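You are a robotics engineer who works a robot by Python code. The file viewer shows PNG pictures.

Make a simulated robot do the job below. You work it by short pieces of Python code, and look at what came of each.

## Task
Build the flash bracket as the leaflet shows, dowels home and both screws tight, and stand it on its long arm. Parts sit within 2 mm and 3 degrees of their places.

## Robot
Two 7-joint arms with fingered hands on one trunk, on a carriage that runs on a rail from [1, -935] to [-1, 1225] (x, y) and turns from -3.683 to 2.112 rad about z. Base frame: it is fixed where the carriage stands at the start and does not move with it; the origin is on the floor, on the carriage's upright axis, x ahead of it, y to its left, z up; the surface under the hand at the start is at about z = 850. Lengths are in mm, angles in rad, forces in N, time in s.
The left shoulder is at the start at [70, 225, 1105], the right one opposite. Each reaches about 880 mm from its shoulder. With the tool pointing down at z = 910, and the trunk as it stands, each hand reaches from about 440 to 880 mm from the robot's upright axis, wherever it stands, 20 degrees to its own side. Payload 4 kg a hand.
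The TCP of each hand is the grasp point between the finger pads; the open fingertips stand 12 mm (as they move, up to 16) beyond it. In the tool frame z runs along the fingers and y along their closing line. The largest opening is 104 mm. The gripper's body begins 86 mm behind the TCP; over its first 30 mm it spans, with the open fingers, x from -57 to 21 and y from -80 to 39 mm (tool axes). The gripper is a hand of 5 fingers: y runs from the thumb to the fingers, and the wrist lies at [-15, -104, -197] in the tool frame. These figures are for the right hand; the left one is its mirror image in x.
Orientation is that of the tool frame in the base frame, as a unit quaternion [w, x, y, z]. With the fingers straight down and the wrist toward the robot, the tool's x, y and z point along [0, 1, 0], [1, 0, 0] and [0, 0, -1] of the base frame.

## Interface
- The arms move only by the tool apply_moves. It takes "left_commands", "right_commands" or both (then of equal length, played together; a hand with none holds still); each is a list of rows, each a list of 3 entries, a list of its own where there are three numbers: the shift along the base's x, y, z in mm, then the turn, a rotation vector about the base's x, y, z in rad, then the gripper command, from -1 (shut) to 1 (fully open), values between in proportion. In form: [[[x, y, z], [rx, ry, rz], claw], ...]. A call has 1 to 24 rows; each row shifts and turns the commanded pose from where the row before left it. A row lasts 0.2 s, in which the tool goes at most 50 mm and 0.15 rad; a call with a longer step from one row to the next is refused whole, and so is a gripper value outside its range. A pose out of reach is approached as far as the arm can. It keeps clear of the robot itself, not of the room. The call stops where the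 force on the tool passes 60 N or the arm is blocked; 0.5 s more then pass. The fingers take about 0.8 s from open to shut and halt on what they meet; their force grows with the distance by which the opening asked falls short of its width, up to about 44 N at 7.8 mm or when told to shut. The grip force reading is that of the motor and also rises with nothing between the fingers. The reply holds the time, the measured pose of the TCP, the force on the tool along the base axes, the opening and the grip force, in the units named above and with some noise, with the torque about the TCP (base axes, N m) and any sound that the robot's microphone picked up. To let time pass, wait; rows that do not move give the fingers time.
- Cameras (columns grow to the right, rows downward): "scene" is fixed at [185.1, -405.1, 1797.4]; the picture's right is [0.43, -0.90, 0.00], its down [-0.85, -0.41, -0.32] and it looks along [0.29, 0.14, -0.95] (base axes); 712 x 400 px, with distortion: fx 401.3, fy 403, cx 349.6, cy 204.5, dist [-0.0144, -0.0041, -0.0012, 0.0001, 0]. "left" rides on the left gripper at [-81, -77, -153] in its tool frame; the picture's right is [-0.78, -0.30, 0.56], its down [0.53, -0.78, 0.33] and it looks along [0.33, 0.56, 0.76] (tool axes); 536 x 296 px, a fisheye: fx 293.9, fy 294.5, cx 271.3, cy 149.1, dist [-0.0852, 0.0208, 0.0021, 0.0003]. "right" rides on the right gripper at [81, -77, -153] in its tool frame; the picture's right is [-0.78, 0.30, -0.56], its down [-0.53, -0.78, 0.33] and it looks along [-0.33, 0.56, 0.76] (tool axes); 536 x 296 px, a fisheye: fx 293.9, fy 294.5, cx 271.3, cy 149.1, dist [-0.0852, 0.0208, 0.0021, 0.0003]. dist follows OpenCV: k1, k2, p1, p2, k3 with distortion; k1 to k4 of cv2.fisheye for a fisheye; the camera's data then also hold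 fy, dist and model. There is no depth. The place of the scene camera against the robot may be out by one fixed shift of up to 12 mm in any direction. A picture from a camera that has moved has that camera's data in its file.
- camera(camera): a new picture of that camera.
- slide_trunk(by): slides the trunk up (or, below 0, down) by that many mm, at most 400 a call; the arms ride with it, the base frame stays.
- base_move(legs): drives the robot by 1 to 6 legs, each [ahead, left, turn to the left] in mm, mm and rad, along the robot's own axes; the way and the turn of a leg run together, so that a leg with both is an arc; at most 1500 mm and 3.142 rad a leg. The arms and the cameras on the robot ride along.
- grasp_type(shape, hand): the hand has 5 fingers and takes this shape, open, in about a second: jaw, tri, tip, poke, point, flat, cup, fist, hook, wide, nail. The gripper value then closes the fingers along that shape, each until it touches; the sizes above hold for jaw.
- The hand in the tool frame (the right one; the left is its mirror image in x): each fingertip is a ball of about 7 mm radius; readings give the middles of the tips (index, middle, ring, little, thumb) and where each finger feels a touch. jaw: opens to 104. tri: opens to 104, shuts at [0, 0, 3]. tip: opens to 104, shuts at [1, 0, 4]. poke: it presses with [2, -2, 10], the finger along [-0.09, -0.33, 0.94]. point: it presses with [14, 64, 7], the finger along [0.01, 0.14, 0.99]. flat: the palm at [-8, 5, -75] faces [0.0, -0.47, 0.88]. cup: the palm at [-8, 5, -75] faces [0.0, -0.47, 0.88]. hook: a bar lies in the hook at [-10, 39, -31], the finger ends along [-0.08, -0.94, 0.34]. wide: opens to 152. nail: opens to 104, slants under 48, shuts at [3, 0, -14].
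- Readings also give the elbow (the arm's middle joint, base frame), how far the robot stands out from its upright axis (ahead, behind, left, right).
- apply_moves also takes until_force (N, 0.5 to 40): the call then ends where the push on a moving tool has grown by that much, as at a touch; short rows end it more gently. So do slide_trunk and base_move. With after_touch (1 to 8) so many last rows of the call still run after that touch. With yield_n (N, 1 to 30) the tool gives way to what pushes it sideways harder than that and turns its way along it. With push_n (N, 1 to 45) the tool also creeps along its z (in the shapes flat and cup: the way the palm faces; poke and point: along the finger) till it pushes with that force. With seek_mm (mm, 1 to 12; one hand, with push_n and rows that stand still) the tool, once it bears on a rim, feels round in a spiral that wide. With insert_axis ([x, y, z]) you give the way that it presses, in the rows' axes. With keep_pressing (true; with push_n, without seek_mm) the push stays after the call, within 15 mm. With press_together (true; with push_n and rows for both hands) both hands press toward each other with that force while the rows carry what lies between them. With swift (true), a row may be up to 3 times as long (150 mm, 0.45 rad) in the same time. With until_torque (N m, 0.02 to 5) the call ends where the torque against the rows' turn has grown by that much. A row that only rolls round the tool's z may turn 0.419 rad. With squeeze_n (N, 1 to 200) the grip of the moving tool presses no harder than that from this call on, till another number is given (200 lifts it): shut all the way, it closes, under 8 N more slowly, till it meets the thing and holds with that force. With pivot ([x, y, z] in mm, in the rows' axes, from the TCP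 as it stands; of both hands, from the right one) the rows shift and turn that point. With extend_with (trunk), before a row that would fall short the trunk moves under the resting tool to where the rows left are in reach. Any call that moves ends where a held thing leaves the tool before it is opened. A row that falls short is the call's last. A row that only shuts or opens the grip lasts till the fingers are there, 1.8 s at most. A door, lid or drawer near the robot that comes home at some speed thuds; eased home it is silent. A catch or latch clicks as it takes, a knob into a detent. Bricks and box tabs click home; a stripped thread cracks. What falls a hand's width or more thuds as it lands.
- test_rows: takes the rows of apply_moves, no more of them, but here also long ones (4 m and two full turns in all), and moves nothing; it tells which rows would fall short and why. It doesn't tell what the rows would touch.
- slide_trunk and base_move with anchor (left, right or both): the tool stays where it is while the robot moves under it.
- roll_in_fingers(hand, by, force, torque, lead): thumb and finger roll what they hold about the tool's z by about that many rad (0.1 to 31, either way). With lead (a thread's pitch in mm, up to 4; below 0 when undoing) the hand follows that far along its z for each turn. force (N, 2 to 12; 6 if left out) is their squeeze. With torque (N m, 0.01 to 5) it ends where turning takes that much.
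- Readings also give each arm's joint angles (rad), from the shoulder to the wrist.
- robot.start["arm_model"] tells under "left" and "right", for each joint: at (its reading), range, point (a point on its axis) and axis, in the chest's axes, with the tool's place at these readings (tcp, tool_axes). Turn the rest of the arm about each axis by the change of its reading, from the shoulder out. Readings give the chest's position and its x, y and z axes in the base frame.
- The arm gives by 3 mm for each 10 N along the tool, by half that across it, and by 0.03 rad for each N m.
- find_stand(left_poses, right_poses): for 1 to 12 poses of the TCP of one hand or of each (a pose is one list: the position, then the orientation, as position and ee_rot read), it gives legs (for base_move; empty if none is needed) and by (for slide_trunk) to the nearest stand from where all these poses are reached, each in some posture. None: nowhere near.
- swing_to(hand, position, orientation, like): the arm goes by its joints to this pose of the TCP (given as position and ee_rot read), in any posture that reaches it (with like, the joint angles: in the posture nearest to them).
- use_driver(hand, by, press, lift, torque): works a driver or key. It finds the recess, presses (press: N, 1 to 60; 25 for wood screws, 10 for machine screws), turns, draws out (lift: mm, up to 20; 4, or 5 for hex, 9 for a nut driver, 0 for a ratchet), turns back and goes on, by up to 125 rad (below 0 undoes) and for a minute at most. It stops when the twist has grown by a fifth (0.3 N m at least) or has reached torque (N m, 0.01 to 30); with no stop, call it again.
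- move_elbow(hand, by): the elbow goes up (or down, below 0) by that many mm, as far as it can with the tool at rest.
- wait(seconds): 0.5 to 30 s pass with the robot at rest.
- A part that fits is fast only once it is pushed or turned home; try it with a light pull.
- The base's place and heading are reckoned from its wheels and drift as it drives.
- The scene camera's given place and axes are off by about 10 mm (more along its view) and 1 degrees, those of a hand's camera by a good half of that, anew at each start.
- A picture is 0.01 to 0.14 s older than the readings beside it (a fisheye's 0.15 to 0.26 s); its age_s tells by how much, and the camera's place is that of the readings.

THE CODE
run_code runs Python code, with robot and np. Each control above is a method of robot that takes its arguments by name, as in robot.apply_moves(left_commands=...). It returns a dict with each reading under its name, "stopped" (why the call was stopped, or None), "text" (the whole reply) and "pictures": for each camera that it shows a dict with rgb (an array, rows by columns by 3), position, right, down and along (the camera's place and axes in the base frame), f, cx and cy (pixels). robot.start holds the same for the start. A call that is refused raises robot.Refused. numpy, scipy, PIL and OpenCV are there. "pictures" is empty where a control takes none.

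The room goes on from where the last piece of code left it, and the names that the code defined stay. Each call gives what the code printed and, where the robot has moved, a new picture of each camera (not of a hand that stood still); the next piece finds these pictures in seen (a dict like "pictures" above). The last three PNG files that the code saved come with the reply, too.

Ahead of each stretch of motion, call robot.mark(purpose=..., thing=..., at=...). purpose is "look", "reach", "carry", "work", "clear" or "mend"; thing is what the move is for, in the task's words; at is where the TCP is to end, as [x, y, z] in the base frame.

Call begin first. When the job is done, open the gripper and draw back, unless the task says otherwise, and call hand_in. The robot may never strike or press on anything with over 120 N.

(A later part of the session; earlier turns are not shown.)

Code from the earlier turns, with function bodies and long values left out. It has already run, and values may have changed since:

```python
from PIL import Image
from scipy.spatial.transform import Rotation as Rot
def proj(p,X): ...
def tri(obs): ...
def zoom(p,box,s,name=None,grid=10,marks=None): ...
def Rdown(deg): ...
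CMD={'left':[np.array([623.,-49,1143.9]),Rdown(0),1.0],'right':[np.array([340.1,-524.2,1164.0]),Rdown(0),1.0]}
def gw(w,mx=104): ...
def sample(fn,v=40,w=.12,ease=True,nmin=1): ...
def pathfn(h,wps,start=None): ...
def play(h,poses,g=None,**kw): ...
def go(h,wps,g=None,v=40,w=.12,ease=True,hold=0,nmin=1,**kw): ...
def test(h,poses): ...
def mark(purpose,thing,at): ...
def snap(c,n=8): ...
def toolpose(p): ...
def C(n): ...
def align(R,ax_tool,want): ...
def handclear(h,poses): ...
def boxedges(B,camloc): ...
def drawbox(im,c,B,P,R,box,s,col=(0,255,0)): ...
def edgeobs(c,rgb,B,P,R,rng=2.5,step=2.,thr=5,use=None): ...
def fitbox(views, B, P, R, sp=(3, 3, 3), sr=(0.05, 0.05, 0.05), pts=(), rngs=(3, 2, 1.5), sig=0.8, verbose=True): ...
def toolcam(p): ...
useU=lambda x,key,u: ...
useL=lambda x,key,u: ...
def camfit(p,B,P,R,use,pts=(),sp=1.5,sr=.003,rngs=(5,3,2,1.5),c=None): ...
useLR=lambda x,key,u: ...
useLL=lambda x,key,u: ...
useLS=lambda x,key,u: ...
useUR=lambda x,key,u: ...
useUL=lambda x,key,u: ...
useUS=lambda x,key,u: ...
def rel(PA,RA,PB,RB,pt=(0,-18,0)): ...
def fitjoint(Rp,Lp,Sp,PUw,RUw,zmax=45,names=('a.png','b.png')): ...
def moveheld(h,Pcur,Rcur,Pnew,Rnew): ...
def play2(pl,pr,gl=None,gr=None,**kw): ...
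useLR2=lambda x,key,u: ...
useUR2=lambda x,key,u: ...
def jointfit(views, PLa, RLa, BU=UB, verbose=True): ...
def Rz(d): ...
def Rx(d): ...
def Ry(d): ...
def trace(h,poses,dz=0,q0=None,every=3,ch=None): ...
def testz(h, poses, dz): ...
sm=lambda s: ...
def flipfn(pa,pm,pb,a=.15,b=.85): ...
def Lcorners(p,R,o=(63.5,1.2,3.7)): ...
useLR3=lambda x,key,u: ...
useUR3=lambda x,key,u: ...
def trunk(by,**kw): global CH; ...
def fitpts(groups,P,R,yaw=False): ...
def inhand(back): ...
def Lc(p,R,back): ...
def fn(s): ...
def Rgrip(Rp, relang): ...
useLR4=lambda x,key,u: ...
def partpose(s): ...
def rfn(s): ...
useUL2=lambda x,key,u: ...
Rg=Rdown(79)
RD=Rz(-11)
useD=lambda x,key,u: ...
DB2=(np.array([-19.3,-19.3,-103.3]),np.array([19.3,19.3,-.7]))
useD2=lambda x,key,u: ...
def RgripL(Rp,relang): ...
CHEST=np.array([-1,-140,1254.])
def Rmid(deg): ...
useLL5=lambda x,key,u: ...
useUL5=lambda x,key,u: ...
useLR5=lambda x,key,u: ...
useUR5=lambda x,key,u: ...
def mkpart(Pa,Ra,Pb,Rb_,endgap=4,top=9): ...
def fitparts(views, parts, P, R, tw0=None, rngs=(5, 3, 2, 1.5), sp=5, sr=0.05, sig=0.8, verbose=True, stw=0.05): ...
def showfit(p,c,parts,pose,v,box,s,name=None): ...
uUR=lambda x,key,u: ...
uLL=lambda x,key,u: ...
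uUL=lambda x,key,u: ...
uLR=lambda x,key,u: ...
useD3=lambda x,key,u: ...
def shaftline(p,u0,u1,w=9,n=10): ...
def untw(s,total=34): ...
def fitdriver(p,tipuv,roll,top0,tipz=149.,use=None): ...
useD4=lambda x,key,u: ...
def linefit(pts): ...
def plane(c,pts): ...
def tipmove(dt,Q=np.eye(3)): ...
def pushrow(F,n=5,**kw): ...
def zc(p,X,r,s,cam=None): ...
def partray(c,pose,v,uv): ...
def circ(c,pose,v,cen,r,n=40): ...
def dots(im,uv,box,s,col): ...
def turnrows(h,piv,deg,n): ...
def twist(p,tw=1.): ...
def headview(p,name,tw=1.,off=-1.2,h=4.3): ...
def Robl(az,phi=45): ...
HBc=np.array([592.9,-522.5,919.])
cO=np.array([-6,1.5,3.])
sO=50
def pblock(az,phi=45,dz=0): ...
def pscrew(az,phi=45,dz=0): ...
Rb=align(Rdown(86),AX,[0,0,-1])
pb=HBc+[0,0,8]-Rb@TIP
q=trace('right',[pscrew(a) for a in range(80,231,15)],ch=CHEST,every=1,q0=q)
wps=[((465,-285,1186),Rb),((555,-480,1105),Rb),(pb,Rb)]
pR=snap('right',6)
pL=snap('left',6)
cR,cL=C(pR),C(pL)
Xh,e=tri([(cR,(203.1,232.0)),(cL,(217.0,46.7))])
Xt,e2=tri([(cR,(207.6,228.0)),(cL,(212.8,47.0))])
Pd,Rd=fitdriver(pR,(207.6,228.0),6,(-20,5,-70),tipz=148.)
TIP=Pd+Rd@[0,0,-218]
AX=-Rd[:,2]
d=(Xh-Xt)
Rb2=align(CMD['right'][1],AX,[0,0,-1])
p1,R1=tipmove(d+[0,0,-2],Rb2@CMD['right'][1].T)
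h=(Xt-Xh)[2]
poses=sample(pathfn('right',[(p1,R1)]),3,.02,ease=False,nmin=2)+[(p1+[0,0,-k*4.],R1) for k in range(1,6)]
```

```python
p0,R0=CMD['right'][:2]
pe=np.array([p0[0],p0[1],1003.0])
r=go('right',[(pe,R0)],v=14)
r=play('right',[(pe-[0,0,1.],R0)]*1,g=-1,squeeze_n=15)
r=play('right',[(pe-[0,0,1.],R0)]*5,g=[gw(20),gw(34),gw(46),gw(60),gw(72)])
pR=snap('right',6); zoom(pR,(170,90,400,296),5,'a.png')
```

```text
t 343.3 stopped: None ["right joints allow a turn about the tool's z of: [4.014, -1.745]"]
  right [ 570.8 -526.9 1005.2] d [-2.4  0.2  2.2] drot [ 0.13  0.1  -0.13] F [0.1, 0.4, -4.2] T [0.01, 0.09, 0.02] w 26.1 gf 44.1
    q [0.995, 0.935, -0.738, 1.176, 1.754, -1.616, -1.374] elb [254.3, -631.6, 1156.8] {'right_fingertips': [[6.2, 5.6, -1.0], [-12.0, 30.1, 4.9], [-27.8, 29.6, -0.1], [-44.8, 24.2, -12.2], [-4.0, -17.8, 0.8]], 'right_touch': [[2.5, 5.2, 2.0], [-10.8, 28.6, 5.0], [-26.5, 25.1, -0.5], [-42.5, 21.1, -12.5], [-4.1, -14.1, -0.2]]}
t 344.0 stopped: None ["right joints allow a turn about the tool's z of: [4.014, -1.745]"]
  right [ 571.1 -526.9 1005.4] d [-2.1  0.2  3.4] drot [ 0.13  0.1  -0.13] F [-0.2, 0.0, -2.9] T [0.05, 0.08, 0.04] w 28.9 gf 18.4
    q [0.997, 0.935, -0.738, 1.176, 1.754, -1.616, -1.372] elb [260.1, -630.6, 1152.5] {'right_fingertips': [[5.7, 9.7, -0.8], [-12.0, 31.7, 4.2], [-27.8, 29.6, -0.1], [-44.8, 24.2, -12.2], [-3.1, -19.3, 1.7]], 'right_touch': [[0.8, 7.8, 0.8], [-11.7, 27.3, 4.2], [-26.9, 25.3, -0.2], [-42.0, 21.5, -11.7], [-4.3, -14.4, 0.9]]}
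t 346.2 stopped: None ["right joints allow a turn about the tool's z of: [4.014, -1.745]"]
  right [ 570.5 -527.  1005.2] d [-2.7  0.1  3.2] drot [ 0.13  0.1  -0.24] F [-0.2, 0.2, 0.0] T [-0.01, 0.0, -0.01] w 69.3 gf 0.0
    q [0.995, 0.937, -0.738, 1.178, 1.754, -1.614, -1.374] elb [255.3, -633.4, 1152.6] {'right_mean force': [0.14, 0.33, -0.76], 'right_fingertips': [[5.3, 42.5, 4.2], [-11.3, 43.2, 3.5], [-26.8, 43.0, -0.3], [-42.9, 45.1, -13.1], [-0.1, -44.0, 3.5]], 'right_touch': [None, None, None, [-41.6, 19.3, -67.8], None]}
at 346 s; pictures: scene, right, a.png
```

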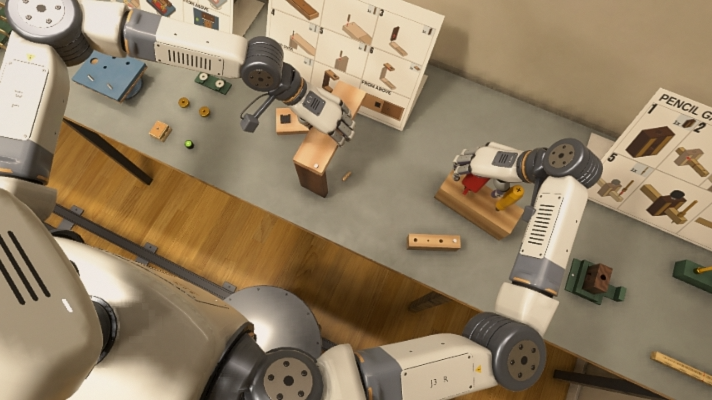

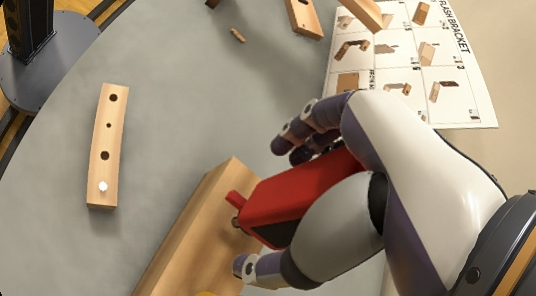

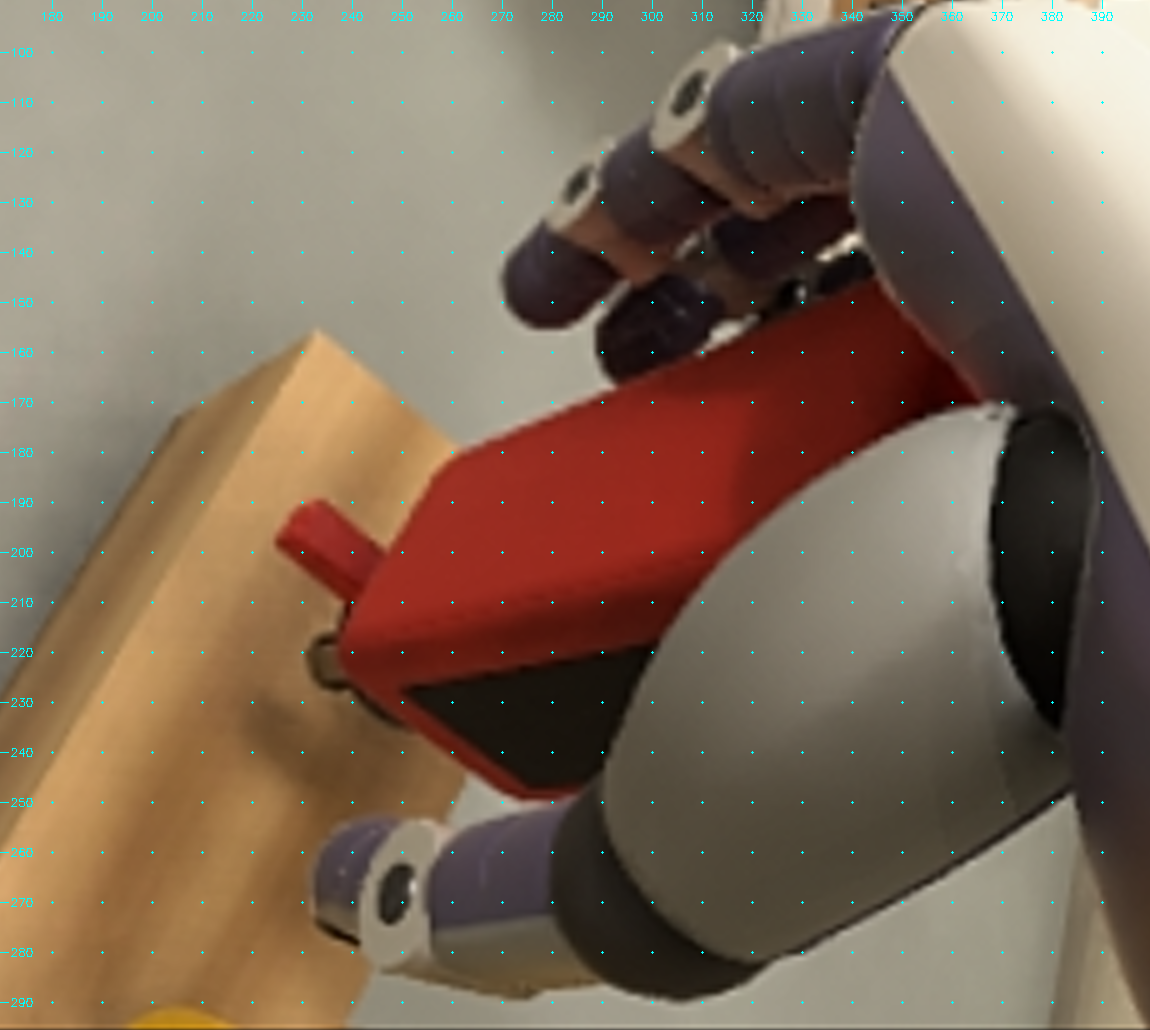

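```python
tc=toolcam(pR)
R0=Rot.from_rotvec([0,0,np.radians(5)]).as_matrix()@Rg.T@RD; R0=align(R0,[0,0,1],-AX)
use5=lambda x,key,u: u[0]<296 and not(u[0]<250 and 195<u[1]<232) or (296<=u[0]<335 and u[1]<170 and u[1]>150)
Pq,Rq=fitbox([(tc,pR['rgb'],use5)],DB2,np.array([-21.,3,-68]),R0,sp=(4,4,1.),sr=(.02,.02,.2),pts=[(tc,(0,0,-153.5),(235.5,222.2),.6)],rngs=(5,3,2))
print(Pq,Pq+Rq@[0,0,-72],np.degrees(Rot.from_matrix(Rq@(Rg.T@RD).T).as_rotvec()))
box=(170,90,400,296); im=zoom(pR,box,5); drawbox(im,tc,DB2,Pq,Rq,box,5); Image.fromarray(im).save('a.png')
p0,R0=CMD['right'][:2]; TOPc=p0+R0@Pq; RBc=R0@Rq; print(TOPc,TOPc+RBc@[0,0,-50],RBc, np.degrees(np.arctan2(RBc[1,1],RBc[0,1])))
```

```text
fit d [0.72 0.25 0.67] deg [-0.26 -0.7   3.9 ] sd [0.74 0.82 0.9  0.44 0.39 0.32] [(85, 0.19)]
[-20.278   3.248 -67.33 ] [-19.338   4.482   4.653] [-0.922  0.823  8.888]
[ 591.981 -524.418 1069.797] [ 592.656 -524.173 1019.803] [[ 0.975  0.223 -0.014]
 [-0.223  0.975 -0.005]
 [ 0.012  0.008  1.   ]] 77.12467236272164
at 346 s; pictures: a.png
```

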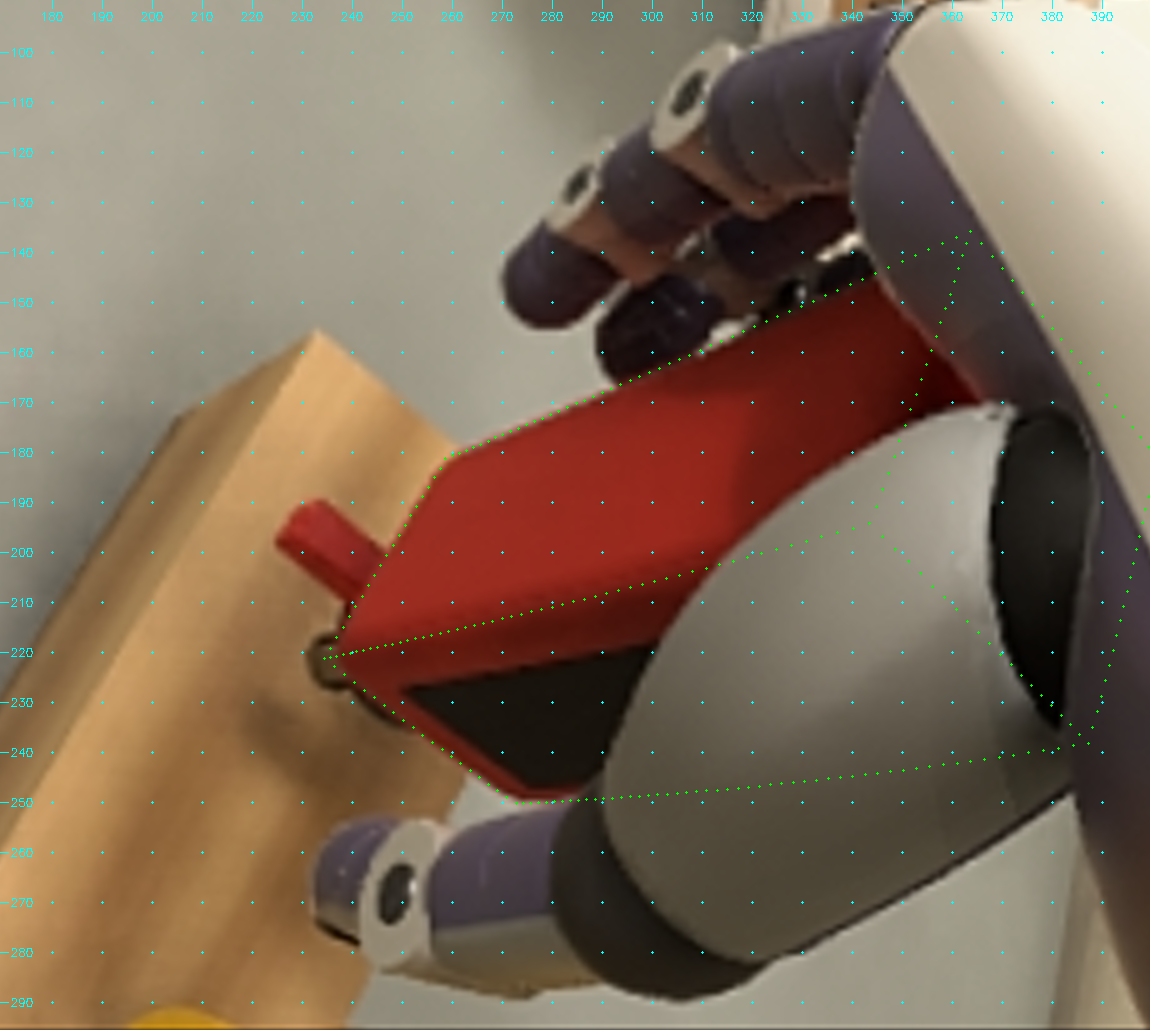

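```python
def pblock(az,phi=45,dz=0): R=Robl(az,phi); return np.array([592.5,-523.6,1070.0-sO+dz])-R@cO,R
p0,R0=CMD['right'][:2]
wps=[(p0+[5,1.5,13],Robl(84,7)),pblock(80,45)]
poses=sample(pathfn('right',wps),20,.09)
mark('reach','driver',poses[-1][0])
r=play('right',poses+[poses[-1]],g=list(np.linspace(gw(72),gw(62),len(poses)+1)))
pR=snap('right',6); pL=snap('left',3); zoom(pR,(100,90,400,296),4,'a.png'); zoom(pL,(100,0,260,100),6,'b.png')
```

```text
t 349.1 stopped: None ["right joints allow a turn about the tool's z of: [0.349, -3.316]"]
  right [ 584.  -523.4 1018.9] d [-2.   0.6  1. ] drot [ 0.12  0.15 -0.14] F [-0.3, 0.7, -0.8] T [0.0, -0.05, 0.01] w 61.5 gf 0.1
    q [0.464, 1.302, -0.531, 1.775, 1.749, -0.667, -1.543] elb [131.0, -689.8, 1175.5] {'right_fingertips': [[6.9, 38.1, 3.6], [-11.7, 38.2, 4.2], [-26.1, 39.3, 0.5], [-42.5, 41.0, -12.0], [0.1, -38.7, 2.8]]}
at 349 s; pictures: scene, right, a.png, b.png
```

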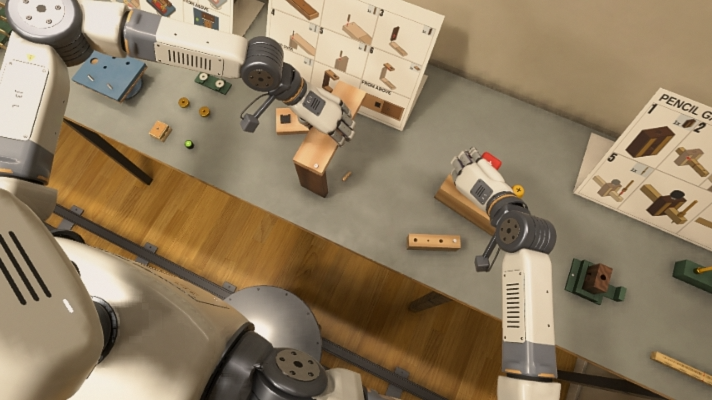

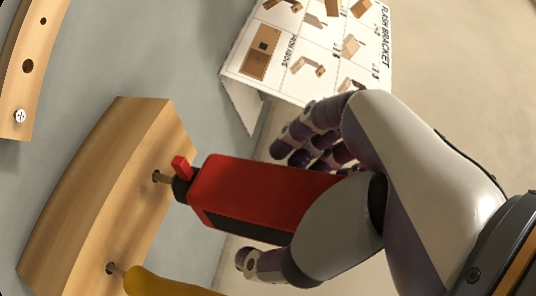

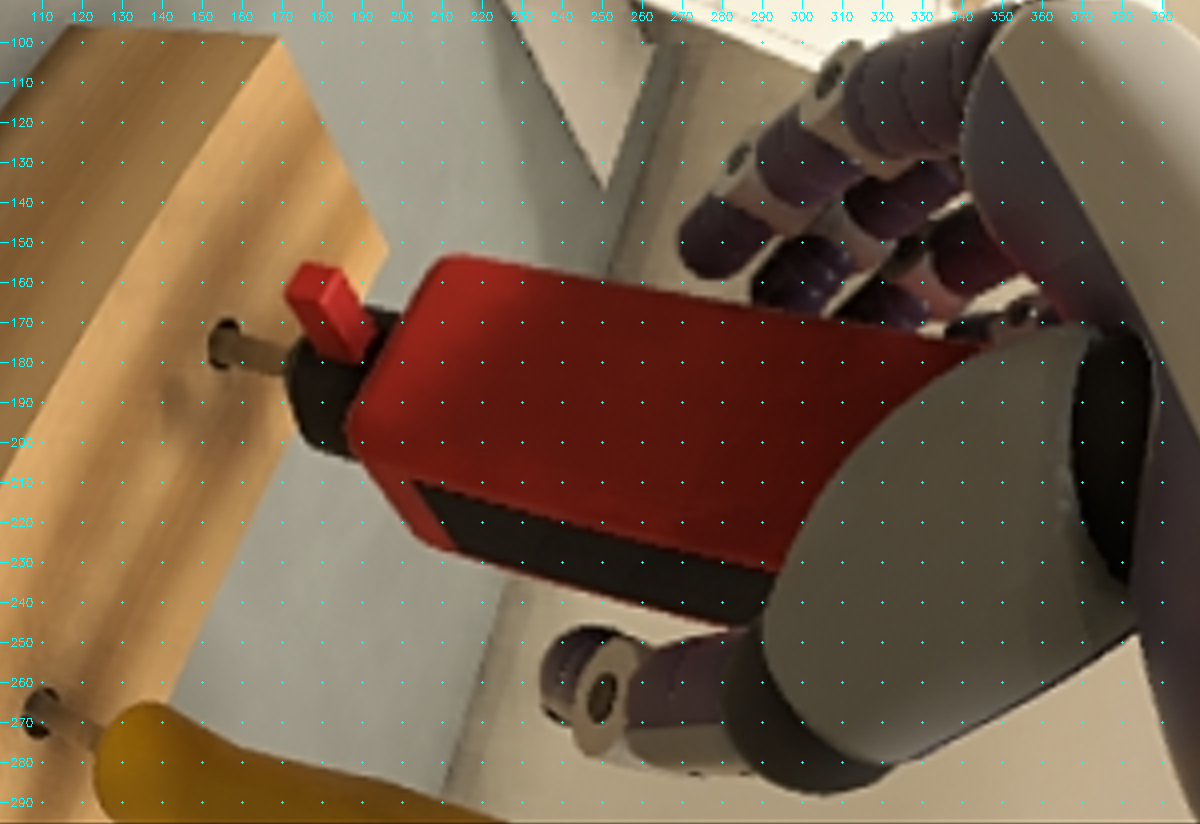

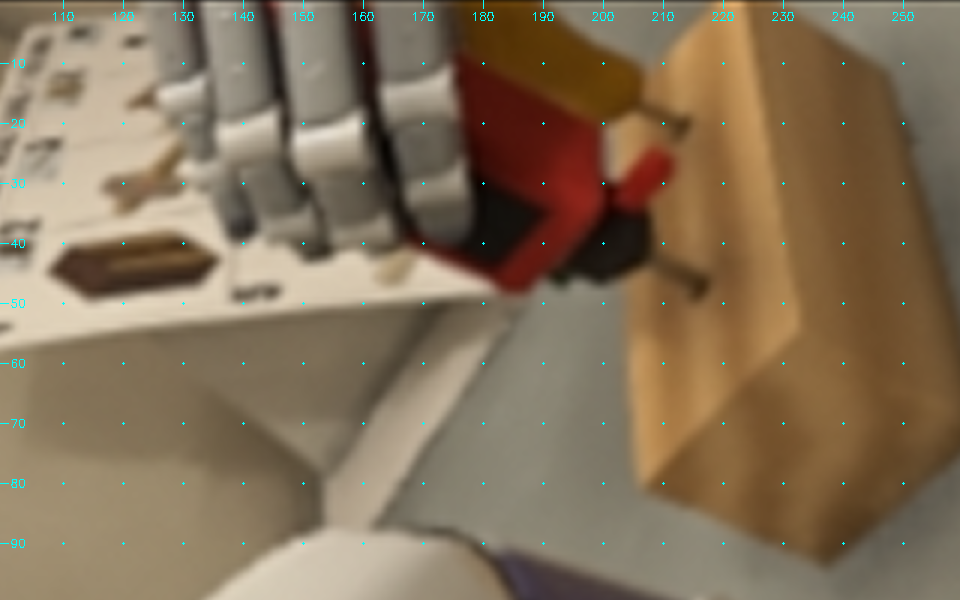

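```python
tc=toolcam(pR); p0,R0=CMD['right'][:2]
Rq0=R0.T@Rz(-10); Pq0=R0.T@(np.array([592.5,-523.6,1070.0])-p0)
use6=lambda x,key,u: (key==(2,0,1) and u[0]<335 and u[0]>218 and not 286<u[0]<300) or (key==(2,0,0) and 215<u[0]<280) or (key in((1,0,0),(0,0,0)) and not 165<u[1]<205)
print([(k,p,q) for p,q,k in boxedges(DB2,(tc['position']-Pq0)@Rq0)])
Pq,Rq=fitbox([(tc,pR['rgb'],use6)],DB2,Pq0,Rq0,sp=(4,4,4.),sr=(.03,.03,.03),pts=[(tc,(0,0,-152),(156,175.5),.6)],rngs=(7,5,3,2))
print(Pq,'grip',Pq+Rq@[0,0,-50],np.degrees(Rot.from_matrix(R0@Rq@Rq0.T@R0.T).as_rotvec()))
box=(100,90,400,296); im=zoom(pR,box,4); drawbox(im,tc,DB2,Pq,Rq,box,4); Image.fromarray(im).save('a.png')
```

```text
[((0, 0, 0), array([ -19.3,  -19.3, -103.3]), array([  19.3,  -19.3, -103.3])), ((0, 0, 1), array([-19.3, -19.3,  -0.7]), array([ 19.3, -19.3,  -0.7])), ((1, 0, 0), array([ -19.3,  -19.3, -103.3]), array([ -19.3,   19.3, -103.3])), ((1, 0, 1), array([-19.3, -19.3,  -0.7]), array([-19.3,  19.3,  -0.7])), ((2, 0, 0), array([ -19.3,  -19.3, -103.3]), array([-19.3, -19.3,  -0.7])), ((2, 0, 1), array([ -19.3,   19.3, -103.3]), array([-19.3,  19.3,  -0.7])), ((2, 1, 0), array([  19.3,  -19.3, -103.3]), array([ 19.3, -19.3,  -0.7]))]
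fit d [-0.01 -4.99 -8.86] deg [-3.12 -0.48 -2.37] sd [0.8  0.92 1.19 0.45 0.6  0.73] [(70, 0.25)]
[-41.366  -3.493 -41.22 ] grip [-6.3   -3.015 -5.581] [ 0.44  -0.568  3.881]
at 349 s; pictures: a.png
```

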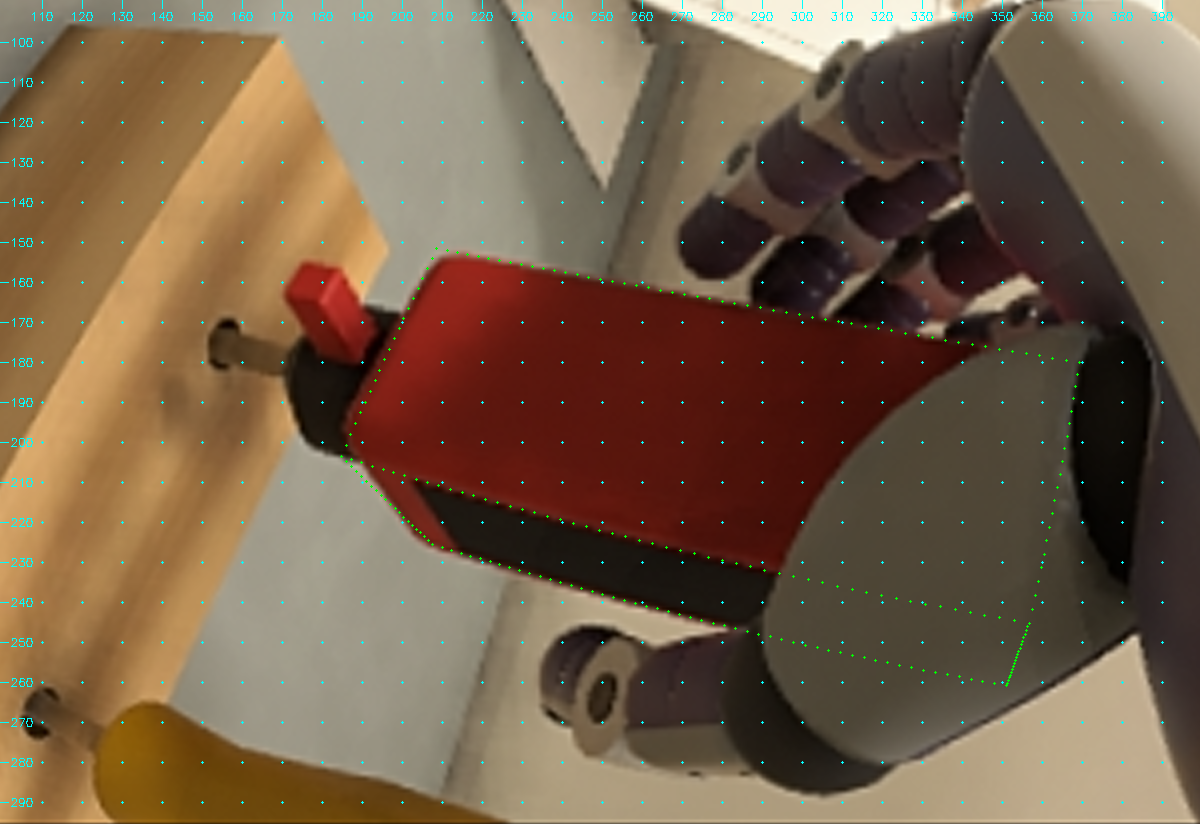

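```python
use6=lambda x,key,u: (key==(2,0,1) and u[0]<335 and u[0]>218 and not 286<u[0]<300) or (key==(2,1,0) and 215<u[0]<275) or (key==(1,0,0) and 157<u[1]<192) or (key==(0,0,0) and 207<u[1]<222)
Pq,Rq=fitbox([(tc,pR['rgb'],use6)],DB2,Pq0,Rq0,sp=(2,2,2.),sr=(.02,.02,.02),pts=[(tc,(0,0,-152),(156,175.5),.6)],rngs=(5,3,2))
print(Pq,'grip',Pq+Rq@[0,0,-50],np.degrees(Rot.from_matrix(R0@Rq@Rq0.T@R0.T).as_rotvec()))
im=zoom(pR,box,4); drawbox(im,tc,DB2,Pq,Rq,box,4); drawbox(im,tc,DB2,Pq0,Rq0,box,4,(255,0,255)); Image.fromarray(im).save('a.png')
```

```text
fit d [-0.44 -2.1  -1.65] deg [ 1.07 -0.51  1.77] sd [0.51 0.6  1.06 0.62 0.43 0.57] [(83, 0.17)]
[-41.795  -0.595 -34.01 ] grip [-6.764 -0.169  1.664] [ 0.401 -0.591 -2.006]
at 349 s; pictures: a.png
```

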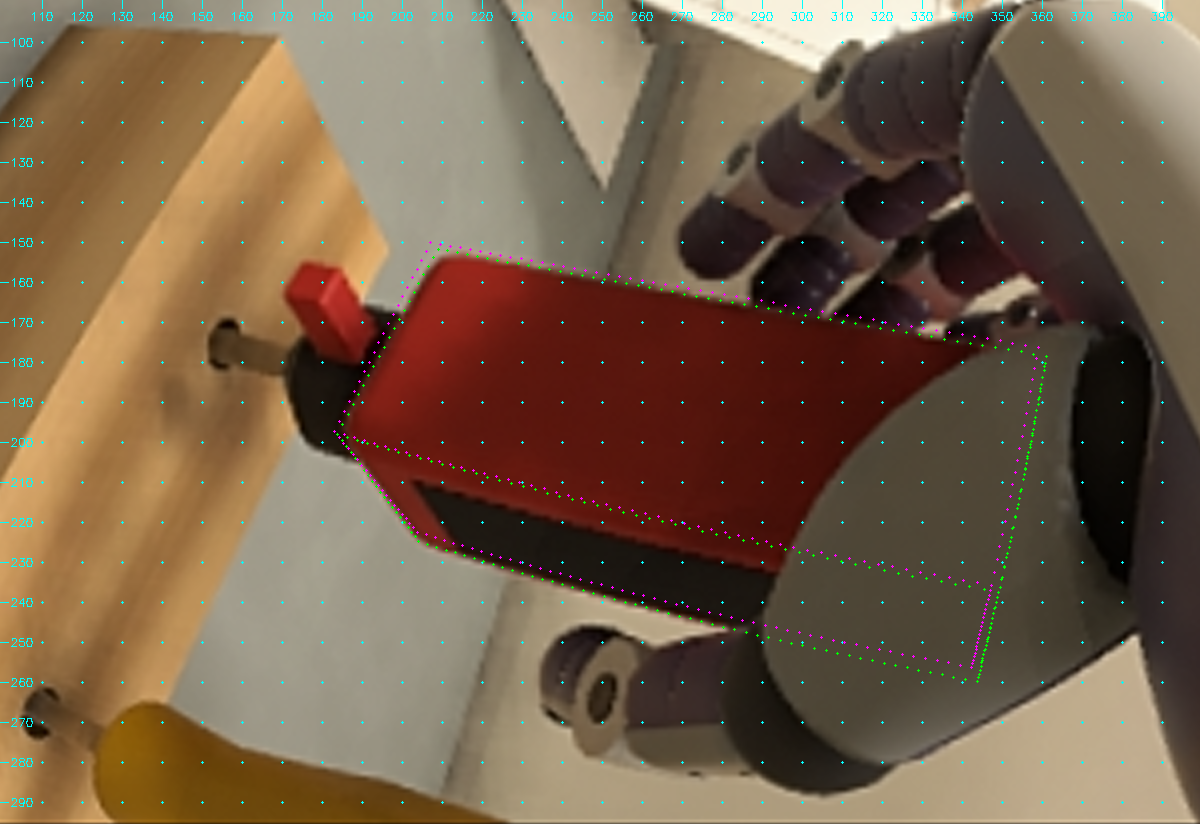

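```python
p0,R0=CMD['right'][:2]
r=play('right',[(p0,R0)]*2,g=-1,squeeze_n=200)
mark('mend','driver',p0+[0,0,82])
r=go('right',[(p0+[0,0,82],R0)],v=18)
pR=snap('right',6); pL=snap('left',3); zoom(pR,(100,90,400,296),4,'a.png'); zoom(pR,(115,150,175,195),16,'b.png',grid=5)
```

```text
t 351.0 stopped: None ["right joints allow a turn about the tool's z of: [0.349, -3.316]"]
  right [ 583.9 -523.7 1020.4] d [-2.1  0.3  2.5] drot [-0.38  0.4  -0.11] F [0.0, -0.4, 0.2] T [-0.35, 0.17, -0.02] w 28.6 gf 44.0
    q [0.471, 1.302, -0.536, 1.777, 1.733, -0.674, -1.532] elb [128.7, -690.3, 1178.0] {'right_mean force': [-0.14, -0.09, -0.01], 'right_fingertips': [[4.2, 25.3, 3.6], [-11.1, 25.1, 4.1], [-28.2, 24.2, -0.2], [-43.3, 23.0, -12.6], [0.7, -25.5, 3.2]], 'right_touch': [[3.7, 21.5, 3.2], [-10.7, 20.6, 4.5], [-27.6, 18.8, -0.5], [-43.6, 17.8, -11.8], [1.1, -20.5, 3.1]]}
t 352.9 stopped: None ["right joints allow a turn about the tool's z of: [0.524, -2.443]"]
  right [ 583.7 -525.2 1101.4] d [-2.3 -1.2  1.5] drot [0.19 0.25 0.01] F [0.3, 0.3, -2.7] T [-0.03, 0.02, -0.01] w 28.5 gf 44.1
    q [0.611, 1.333, -0.473, 1.812, 1.745, -0.84, -1.417] elb [136.5, -696.0, 1191.7] {'right_fingertips': [[0.9, 26.7, 2.7], [-12.2, 23.8, 3.1], [-27.4, 21.2, 0.4], [-43.0, 20.9, -11.6], [3.9, -24.0, 3.5]], 'right_touch': [[0.7, 22.4, 3.1], [-10.2, 18.9, 4.7], [-26.9, 16.6, 0.5], None, [3.3, -19.7, 3.2]]}
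at 353 s; pictures: scene, right, a.png, b.png
```

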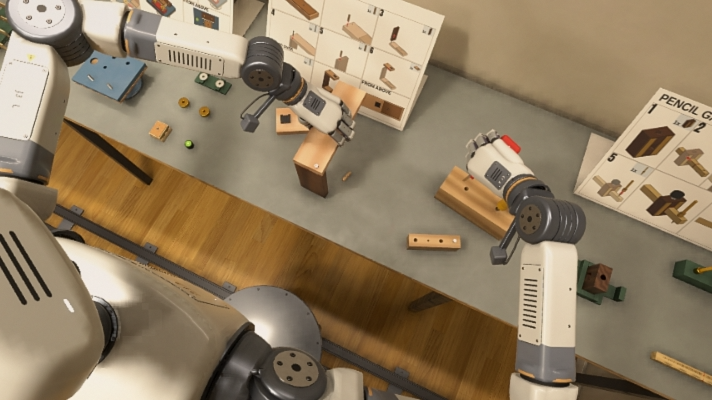

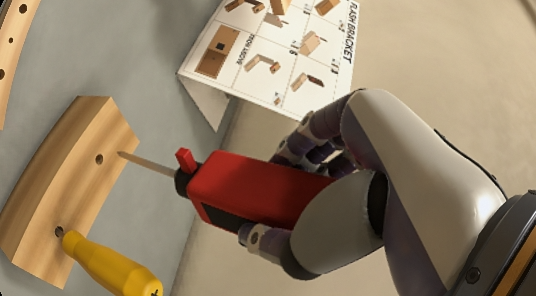

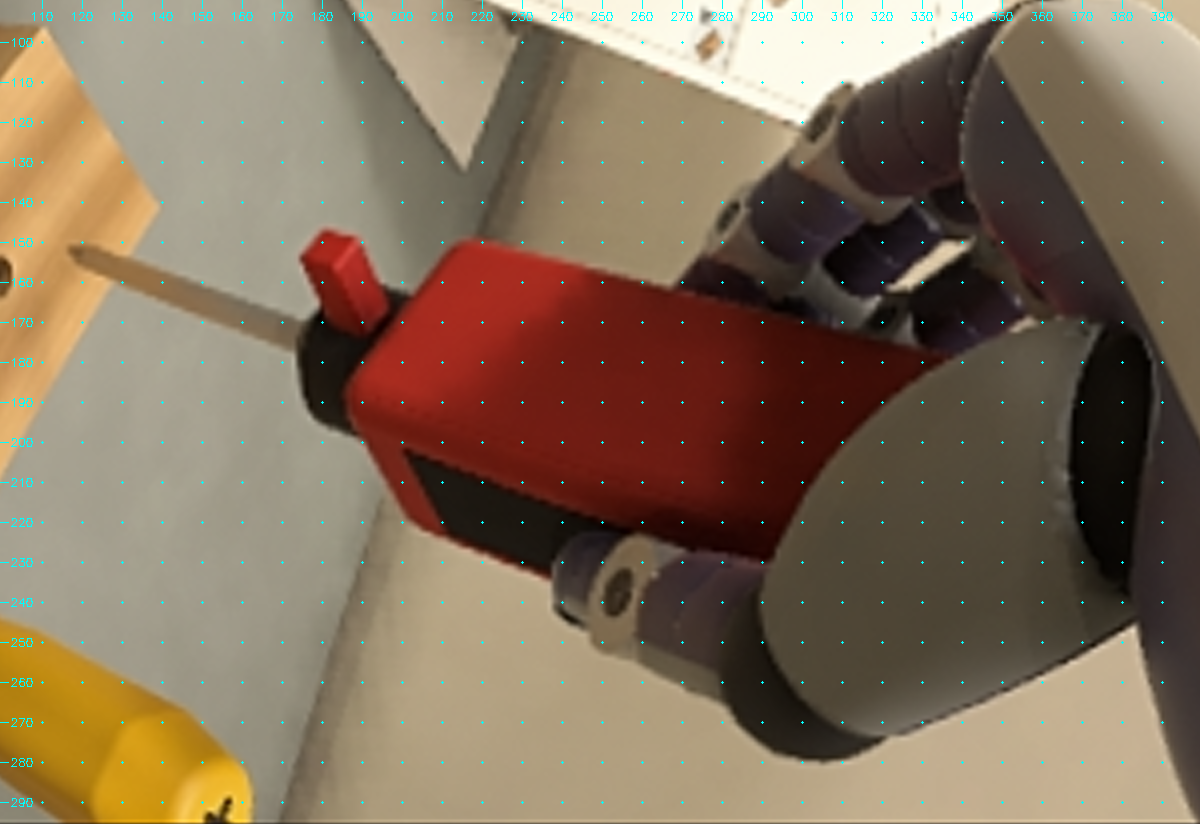

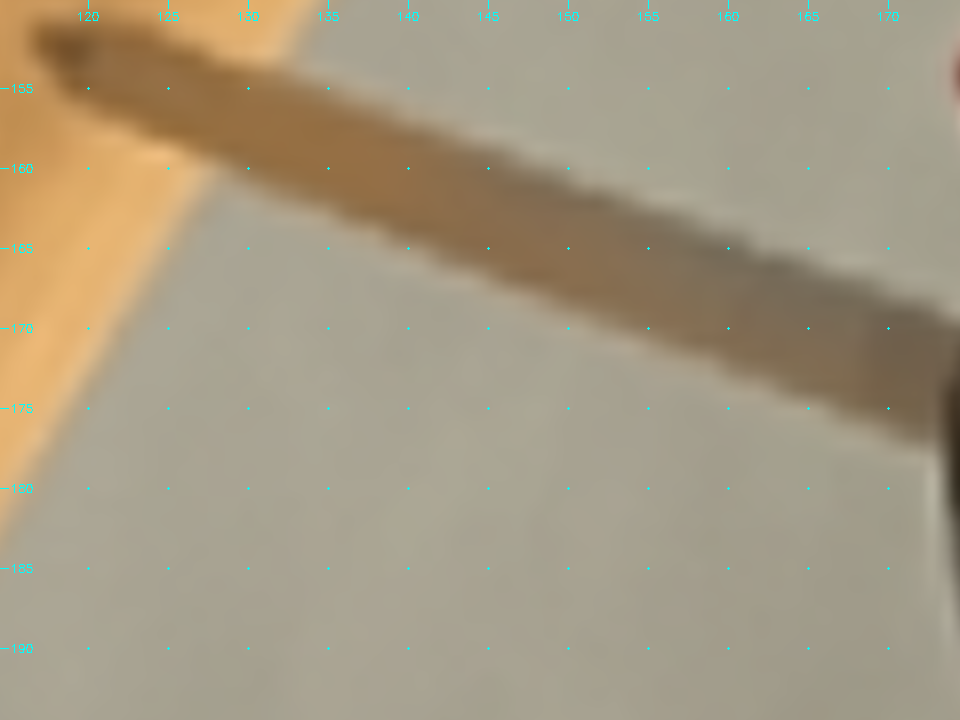

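```python
def fitobl(p,tipuv,P0,R0,shaft=None,name='a.png'):
    tc=toolcam(p)
    use=lambda x,key,u: (key==(2,0,1) and 225<u[0]<268) or (key==(2,0,1) and 310<u[0]<332) or (key==(2,1,0) and 212<u[0]<234) or (key==(1,0,0) and 4<abs(x[1]-0)<14) or (key==(0,0,0) and abs(x[0])<12)
    P,R=fitbox([(tc,p['rgb'],use)],DB2,P0,R0,sp=(1.5,1.5,1.5),sr=(.03,.03,.1),pts=[(tc,(0,0,-218),tipuv,.3)],rngs=(6,4,3,2))
    box=(100,90,400,296); im=zoom(p,box,4,marks=proj(tc,[P+R@[0,0,z] for z in(-218,-190,-160,-135)])); drawbox(im,tc,DB2,P,R,box,4); Image.fromarray(im).save(name)
    print('top',P,'grip',P+R@[0,0,-50],'tip',P+R@[0,0,-218],'axis',-R[:,2]); return P,R
Qz=Rot.from_rotvec([0,0,np.radians(9)]).as_matrix(); c0=np.array([-6.8,0.3,1.7]); Rq1=Qz@Rq0; Pq1=c0+Rq1@[0,0,50]
Pd,Rd=fitobl(pR,(116.4,151.6),Pq1,Rq1)
TIP=Pd+Rd@[0,0,-218]; AX=-Rd[:,2]
zoom(pL,(170,10,260,70),11,'b.png',grid=5,marks=proj(C(pL),[toolpose(pR)[0]+toolpose(pR)[1]@(TIP-AX*s) for s in (0,30,60)]))
```

```text
fit d [ 1.57 -0.17  0.29] deg [ 1.22 -1.17  0.02] sd [0.37 0.56 1.   0.72 0.25 0.69] [(53, 0.1)]
top [-40.151  -5.404 -33.368] grip [-5.966 -0.62   2.804] tip [108.898  15.454 124.345] axis [0.684 0.096 0.723]
at 353 s; pictures: a.png, b.png
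```

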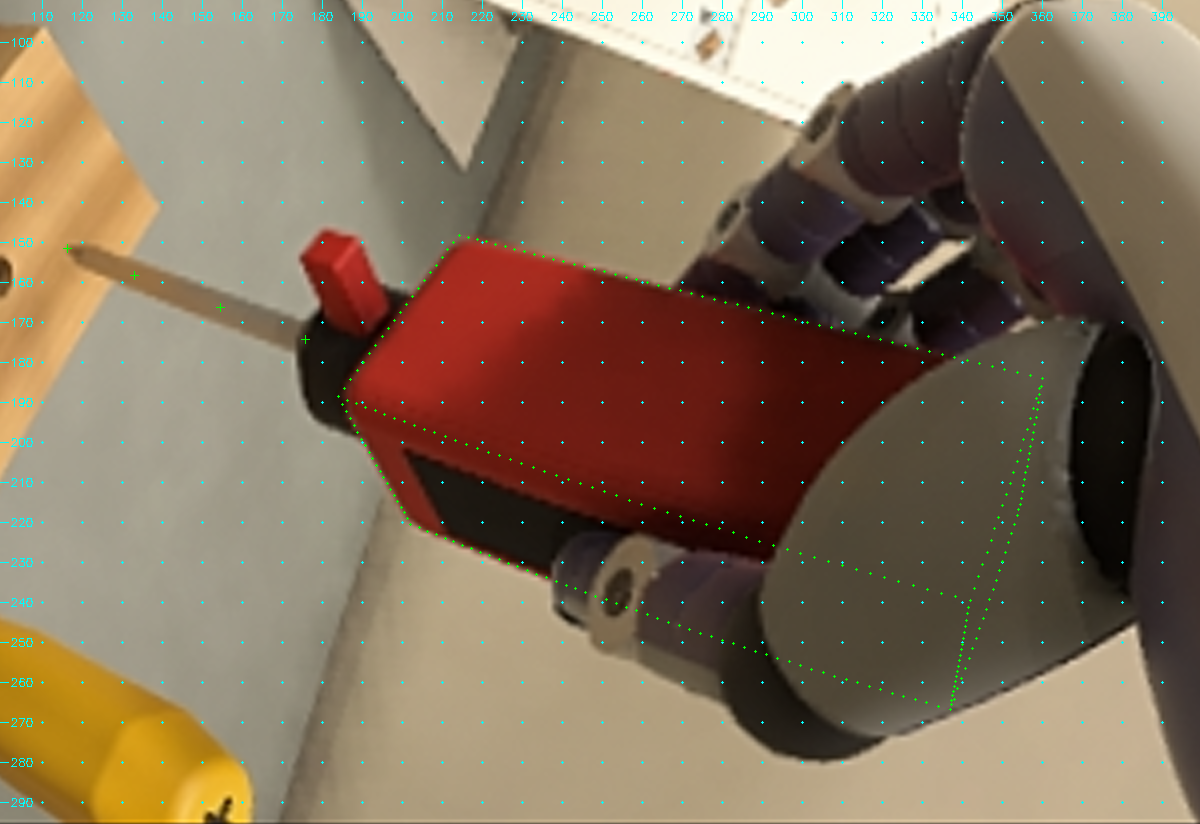

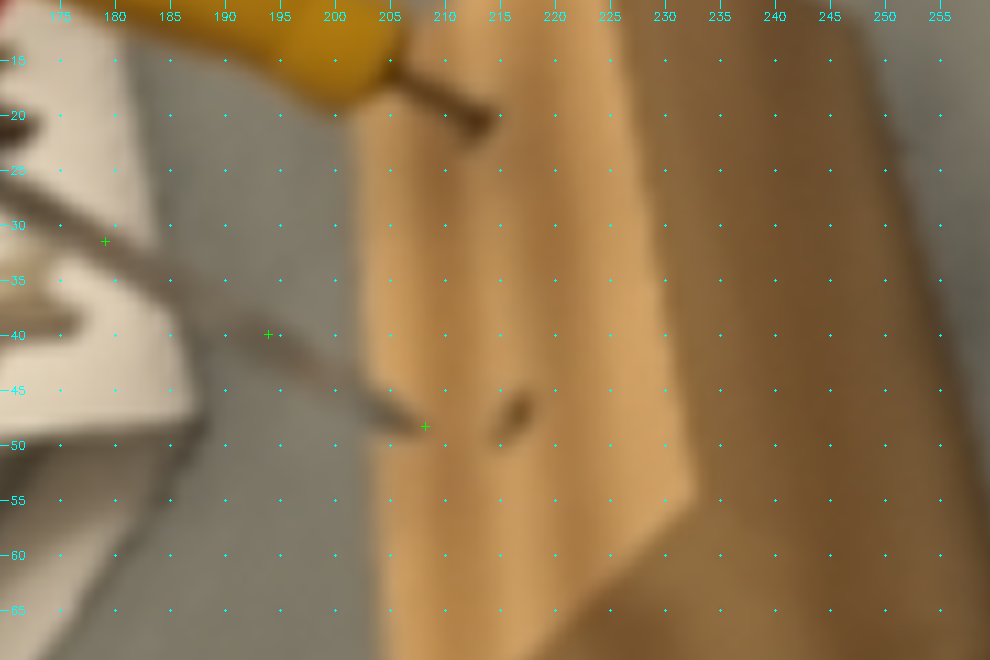

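```python
Hc=np.array([455.5,-201.5,1022.])
def pscrew(az,dz=0): R=align(Robl(az),AX,[0,0,-1]); return Hc+[0,0,dz]-R@TIP,R
pA,RA=pscrew(72,9)
wps=[((560,-470,1140),None),((490,-310,1200),RA),(pA+[4,-22,8],RA),(pA,RA)]
poses=sample(pathfn('right',wps),35,.1)
q=trace('right',poses,ch=CHEST,every=4)
q=trace('right',[pscrew(a) for a in range(72,215,12)],ch=CHEST,every=1,q0=q)
print(handclear('right',poses),[round((p+R@TIP)[2]) for p,R in poses]); test('right',poses)
```

```text
[ 581. -513. 1109.] q [ 0.64  1.32 -0.48  1.84  1.71 -0.86 -1.36] err 0.0 elb [ 138. -693. 1191.] wr [ 436. -594. 1259.]
[ 533. -410. 1171.] q [ 0.89  1.21 -0.53  2.17  1.36 -1.12 -0.78] err 0.0 elb [ 182. -679. 1185.] wr [ 387. -477. 1326.]
[ 482. -291. 1202.] q [ 1.23  0.81 -0.73  2.36  1.1  -1.59 -0.27] err 0.0 elb [ 303. -603. 1187.] wr [ 336. -338. 1365.]
[ 450. -199. 1197.] q [ 1.35  0.5  -0.92  2.38  0.95 -1.78 -0.01] err 0.0 elb [ 370. -515. 1198.] wr [ 304. -246. 1360.]
[ 450. -199. 1188.] q [ 1.33  0.51 -0.94  2.39  0.92 -1.77 -0.01] err 0.0 elb [ 367. -517. 1192.] wr [ 304. -246. 1351.]
[ 449. -200. 1188.] q [ 1.26  0.6  -0.85  2.39  1.05 -1.6  -0.24] err 0.0 elb [ 348. -545. 1179.] wr [ 316. -276. 1351.]
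[ 449. -202. 1188.] q [ 1.2   0.67 -0.77  2.36  1.22 -1.46 -0.49] err 0.0 elb [ 330. -566. 1167.] wr [ 335. -304. 1351.]
[ 449. -203. 1188.] q [ 1.14  0.71 -0.69  2.3   1.41 -1.38 -0.78] err 0.0 elb [ 316. -578. 1156.] wr [ 359. -327. 1351.]
[ 450. -204. 1188.] q [ 1.09  0.72 -0.64  2.21  1.59 -1.38 -1.06] err 0.0 elb [ 311. -579. 1146.] wr [ 387. -344. 1351.]
[ 451. -205. 1188.] q [ 1.07  0.69 -0.6   2.1   1.76 -1.44 -1.32] err 0.0 elb [ 314. -572. 1139.] wr [ 418. -355. 1351.]
[ 451. -206. 1188.] q [ 1.07  0.64 -0.59  1.99  1.89 -1.55 -1.54] err 0.0 elb [ 322. -560. 1135.] wr [ 451. -360. 1351.]
[ 453. -207. 1188.] q [ 1.1   0.58 -0.59  1.86  1.99 -1.68 -1.73] err 0.0 elb [ 334. -543. 1136.] wr [ 484. -357. 1351.]
[ 454. -208. 1188.] q [ 1.13  0.52 -0.61  1.74  2.07 -1.82 -1.9 ] err 0.0 elb [ 348. -523. 1141.] wr [ 515. -348. 1351.]
[ 455. -208. 1188.] q [ 1.17  0.45 -0.64  1.61  2.12 -1.97 -2.05] err 0.0 elb [ 363. -501. 1148.] wr [ 544. -332. 1351.]
[ 456. -208. 1188.] q [ 1.32  0.47 -0.87  1.49  2.26 -2.01 -2.29] err 0.0 elb [ 372. -506. 1191.] wr [ 570. -311. 1351.]
[ 458. -207. 1188.] q [ 1.56  0.49 -1.26  1.37  2.44 -2.01 -2.62] err 0.0 elb [ 378. -507. 1258.] wr [ 590. -285. 1351.]
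58 [944, 962, 978, 992, 1005, 1017, 1026, 1033, 1036, 1038, 1039, 1036, 1031]
every row is in reach
right fingertips at the last pose, as now bent (base frame): [[457.0, -176.0, 1194.0], [466.0, -180.0, 1202.0], [474.0, -185.0, 1216.0], [477.0, -184.0, 1235.0], [439.0, -223.0, 1196.0]]
at 353 s; pictures: scene
```

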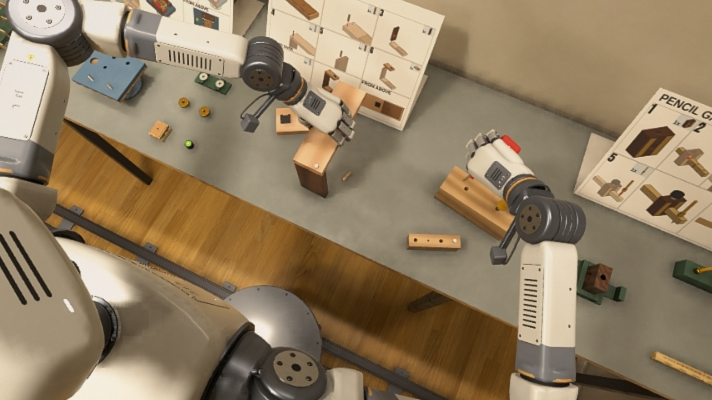

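```python
q0=trace('right',poses[-1:],ch=CHEST,q0=np.array([1.35,0.5,-0.92,2.38,0.95,-1.78,-0.01]))
trace('right',[pscrew(a) for a in (64,58,52,46)],ch=CHEST,every=1,q0=q0)
pA,RA=pscrew(60,9)
wps=[((560,-470,1140),None),((490,-310,1200),RA),(pA+[4,-22,8],RA),(pA,RA)]
poses=sample(pathfn('right',wps),35,.1); print(handclear('right',poses),[round((p+R@TIP)[2]) for p,R in poses],[(p+R@TIP)[1].round() for p,R in poses]); test('right',poses)
mark('mend','first screw',pA)
r=play('right',poses+[poses[-1]])
pR=snap('right',6); pL=snap('left',6)
zoom(pR,(90,130,160,180),14,'a.png',grid=5); zoom(pL,(230,10,370,115),7,'b.png',grid=10)
```

```text
[ 450. -199. 1197.] q [ 1.35  0.5  -0.92  2.38  0.95 -1.78 -0.01] err 0.0 elb [ 370. -515. 1198.] wr [ 304. -246. 1360.]
[ 450. -198. 1188.] q [ 1.36  0.44 -0.99  2.37  0.86 -1.88  0.12] err 0.0 elb [ 379. -496. 1200.] wr [ 299. -224. 1351.]
[ 450. -198. 1188.] q [ 1.39  0.39 -1.02  2.34  0.81 -1.97  0.21] err 0.0 elb [ 386. -480. 1206.] wr [ 298. -208. 1351.]
[ 451. -197. 1188.] q [ 1.47  0.37 -1.11  2.31  0.83 -2.01  0.34] err 0.0 elb [ 391. -473. 1229.] wr [ 298. -191. 1351.]
[ 451. -197. 1188.] q [ 1.58  0.37 -1.22  2.27  0.89 -2.01  0.5 ] err 0.0 elb [ 393. -469. 1265.] wr [ 300. -175. 1351.]
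53 [944, 962, 978, 992, 1005, 1017, 1026, 1033, 1036, 1038, 1039, 1036, 1031] [np.float64(-500.0), np.float64(-478.0), np.float64(-452.0), np.float64(-428.0), np.float64(-403.0), np.float64(-377.0), np.float64(-351.0), np.float64(-324.0), np.float64(-294.0), np.float64(-264.0), np.float64(-233.0), np.float64(-211.0), np.float64(-202.0)]
every row is in reach
right fingertips at the last pose, as now bent (base frame): [[462.0, -177.0, 1194.0], [470.0, -183.0, 1202.0], [477.0, -189.0, 1216.0], [480.0, -189.0, 1235.0], [435.0, -219.0, 1196.0]]
t 356.3 stopped: None ["right joints allow a turn about the tool's z of: [2.094, -3.665]"]
  right [ 448.9 -197.1 1198.6] d [-1.4  0.9  1.7] drot [ 0.51  0.13 -0.14] F [0.6, -0.4, -3.2] T [0.03, 0.0, -0.01] w 26.9 gf 44.8
    q [1.593, 0.494, -1.183, 2.353, 0.962, -1.791, 0.332] elb [376.9, -511.6, 1272.5] {'right_fingertips': [[7.7, 23.3, 3.4], [-10.5, 22.2, 3.9], [-27.7, 21.5, 0.0], [-41.3, 22.4, -12.0], [1.2, -26.6, 2.9]], 'right_touch': [[8.8, 20.7, 4.0], [-9.8, 19.6, 4.0], [-26.4, 17.9, 0.3], [-42.3, 17.4, -12.3], [0.0, -22.7, 2.8]]}
at 356 s; pictures: scene, right, a.png, b.png
```

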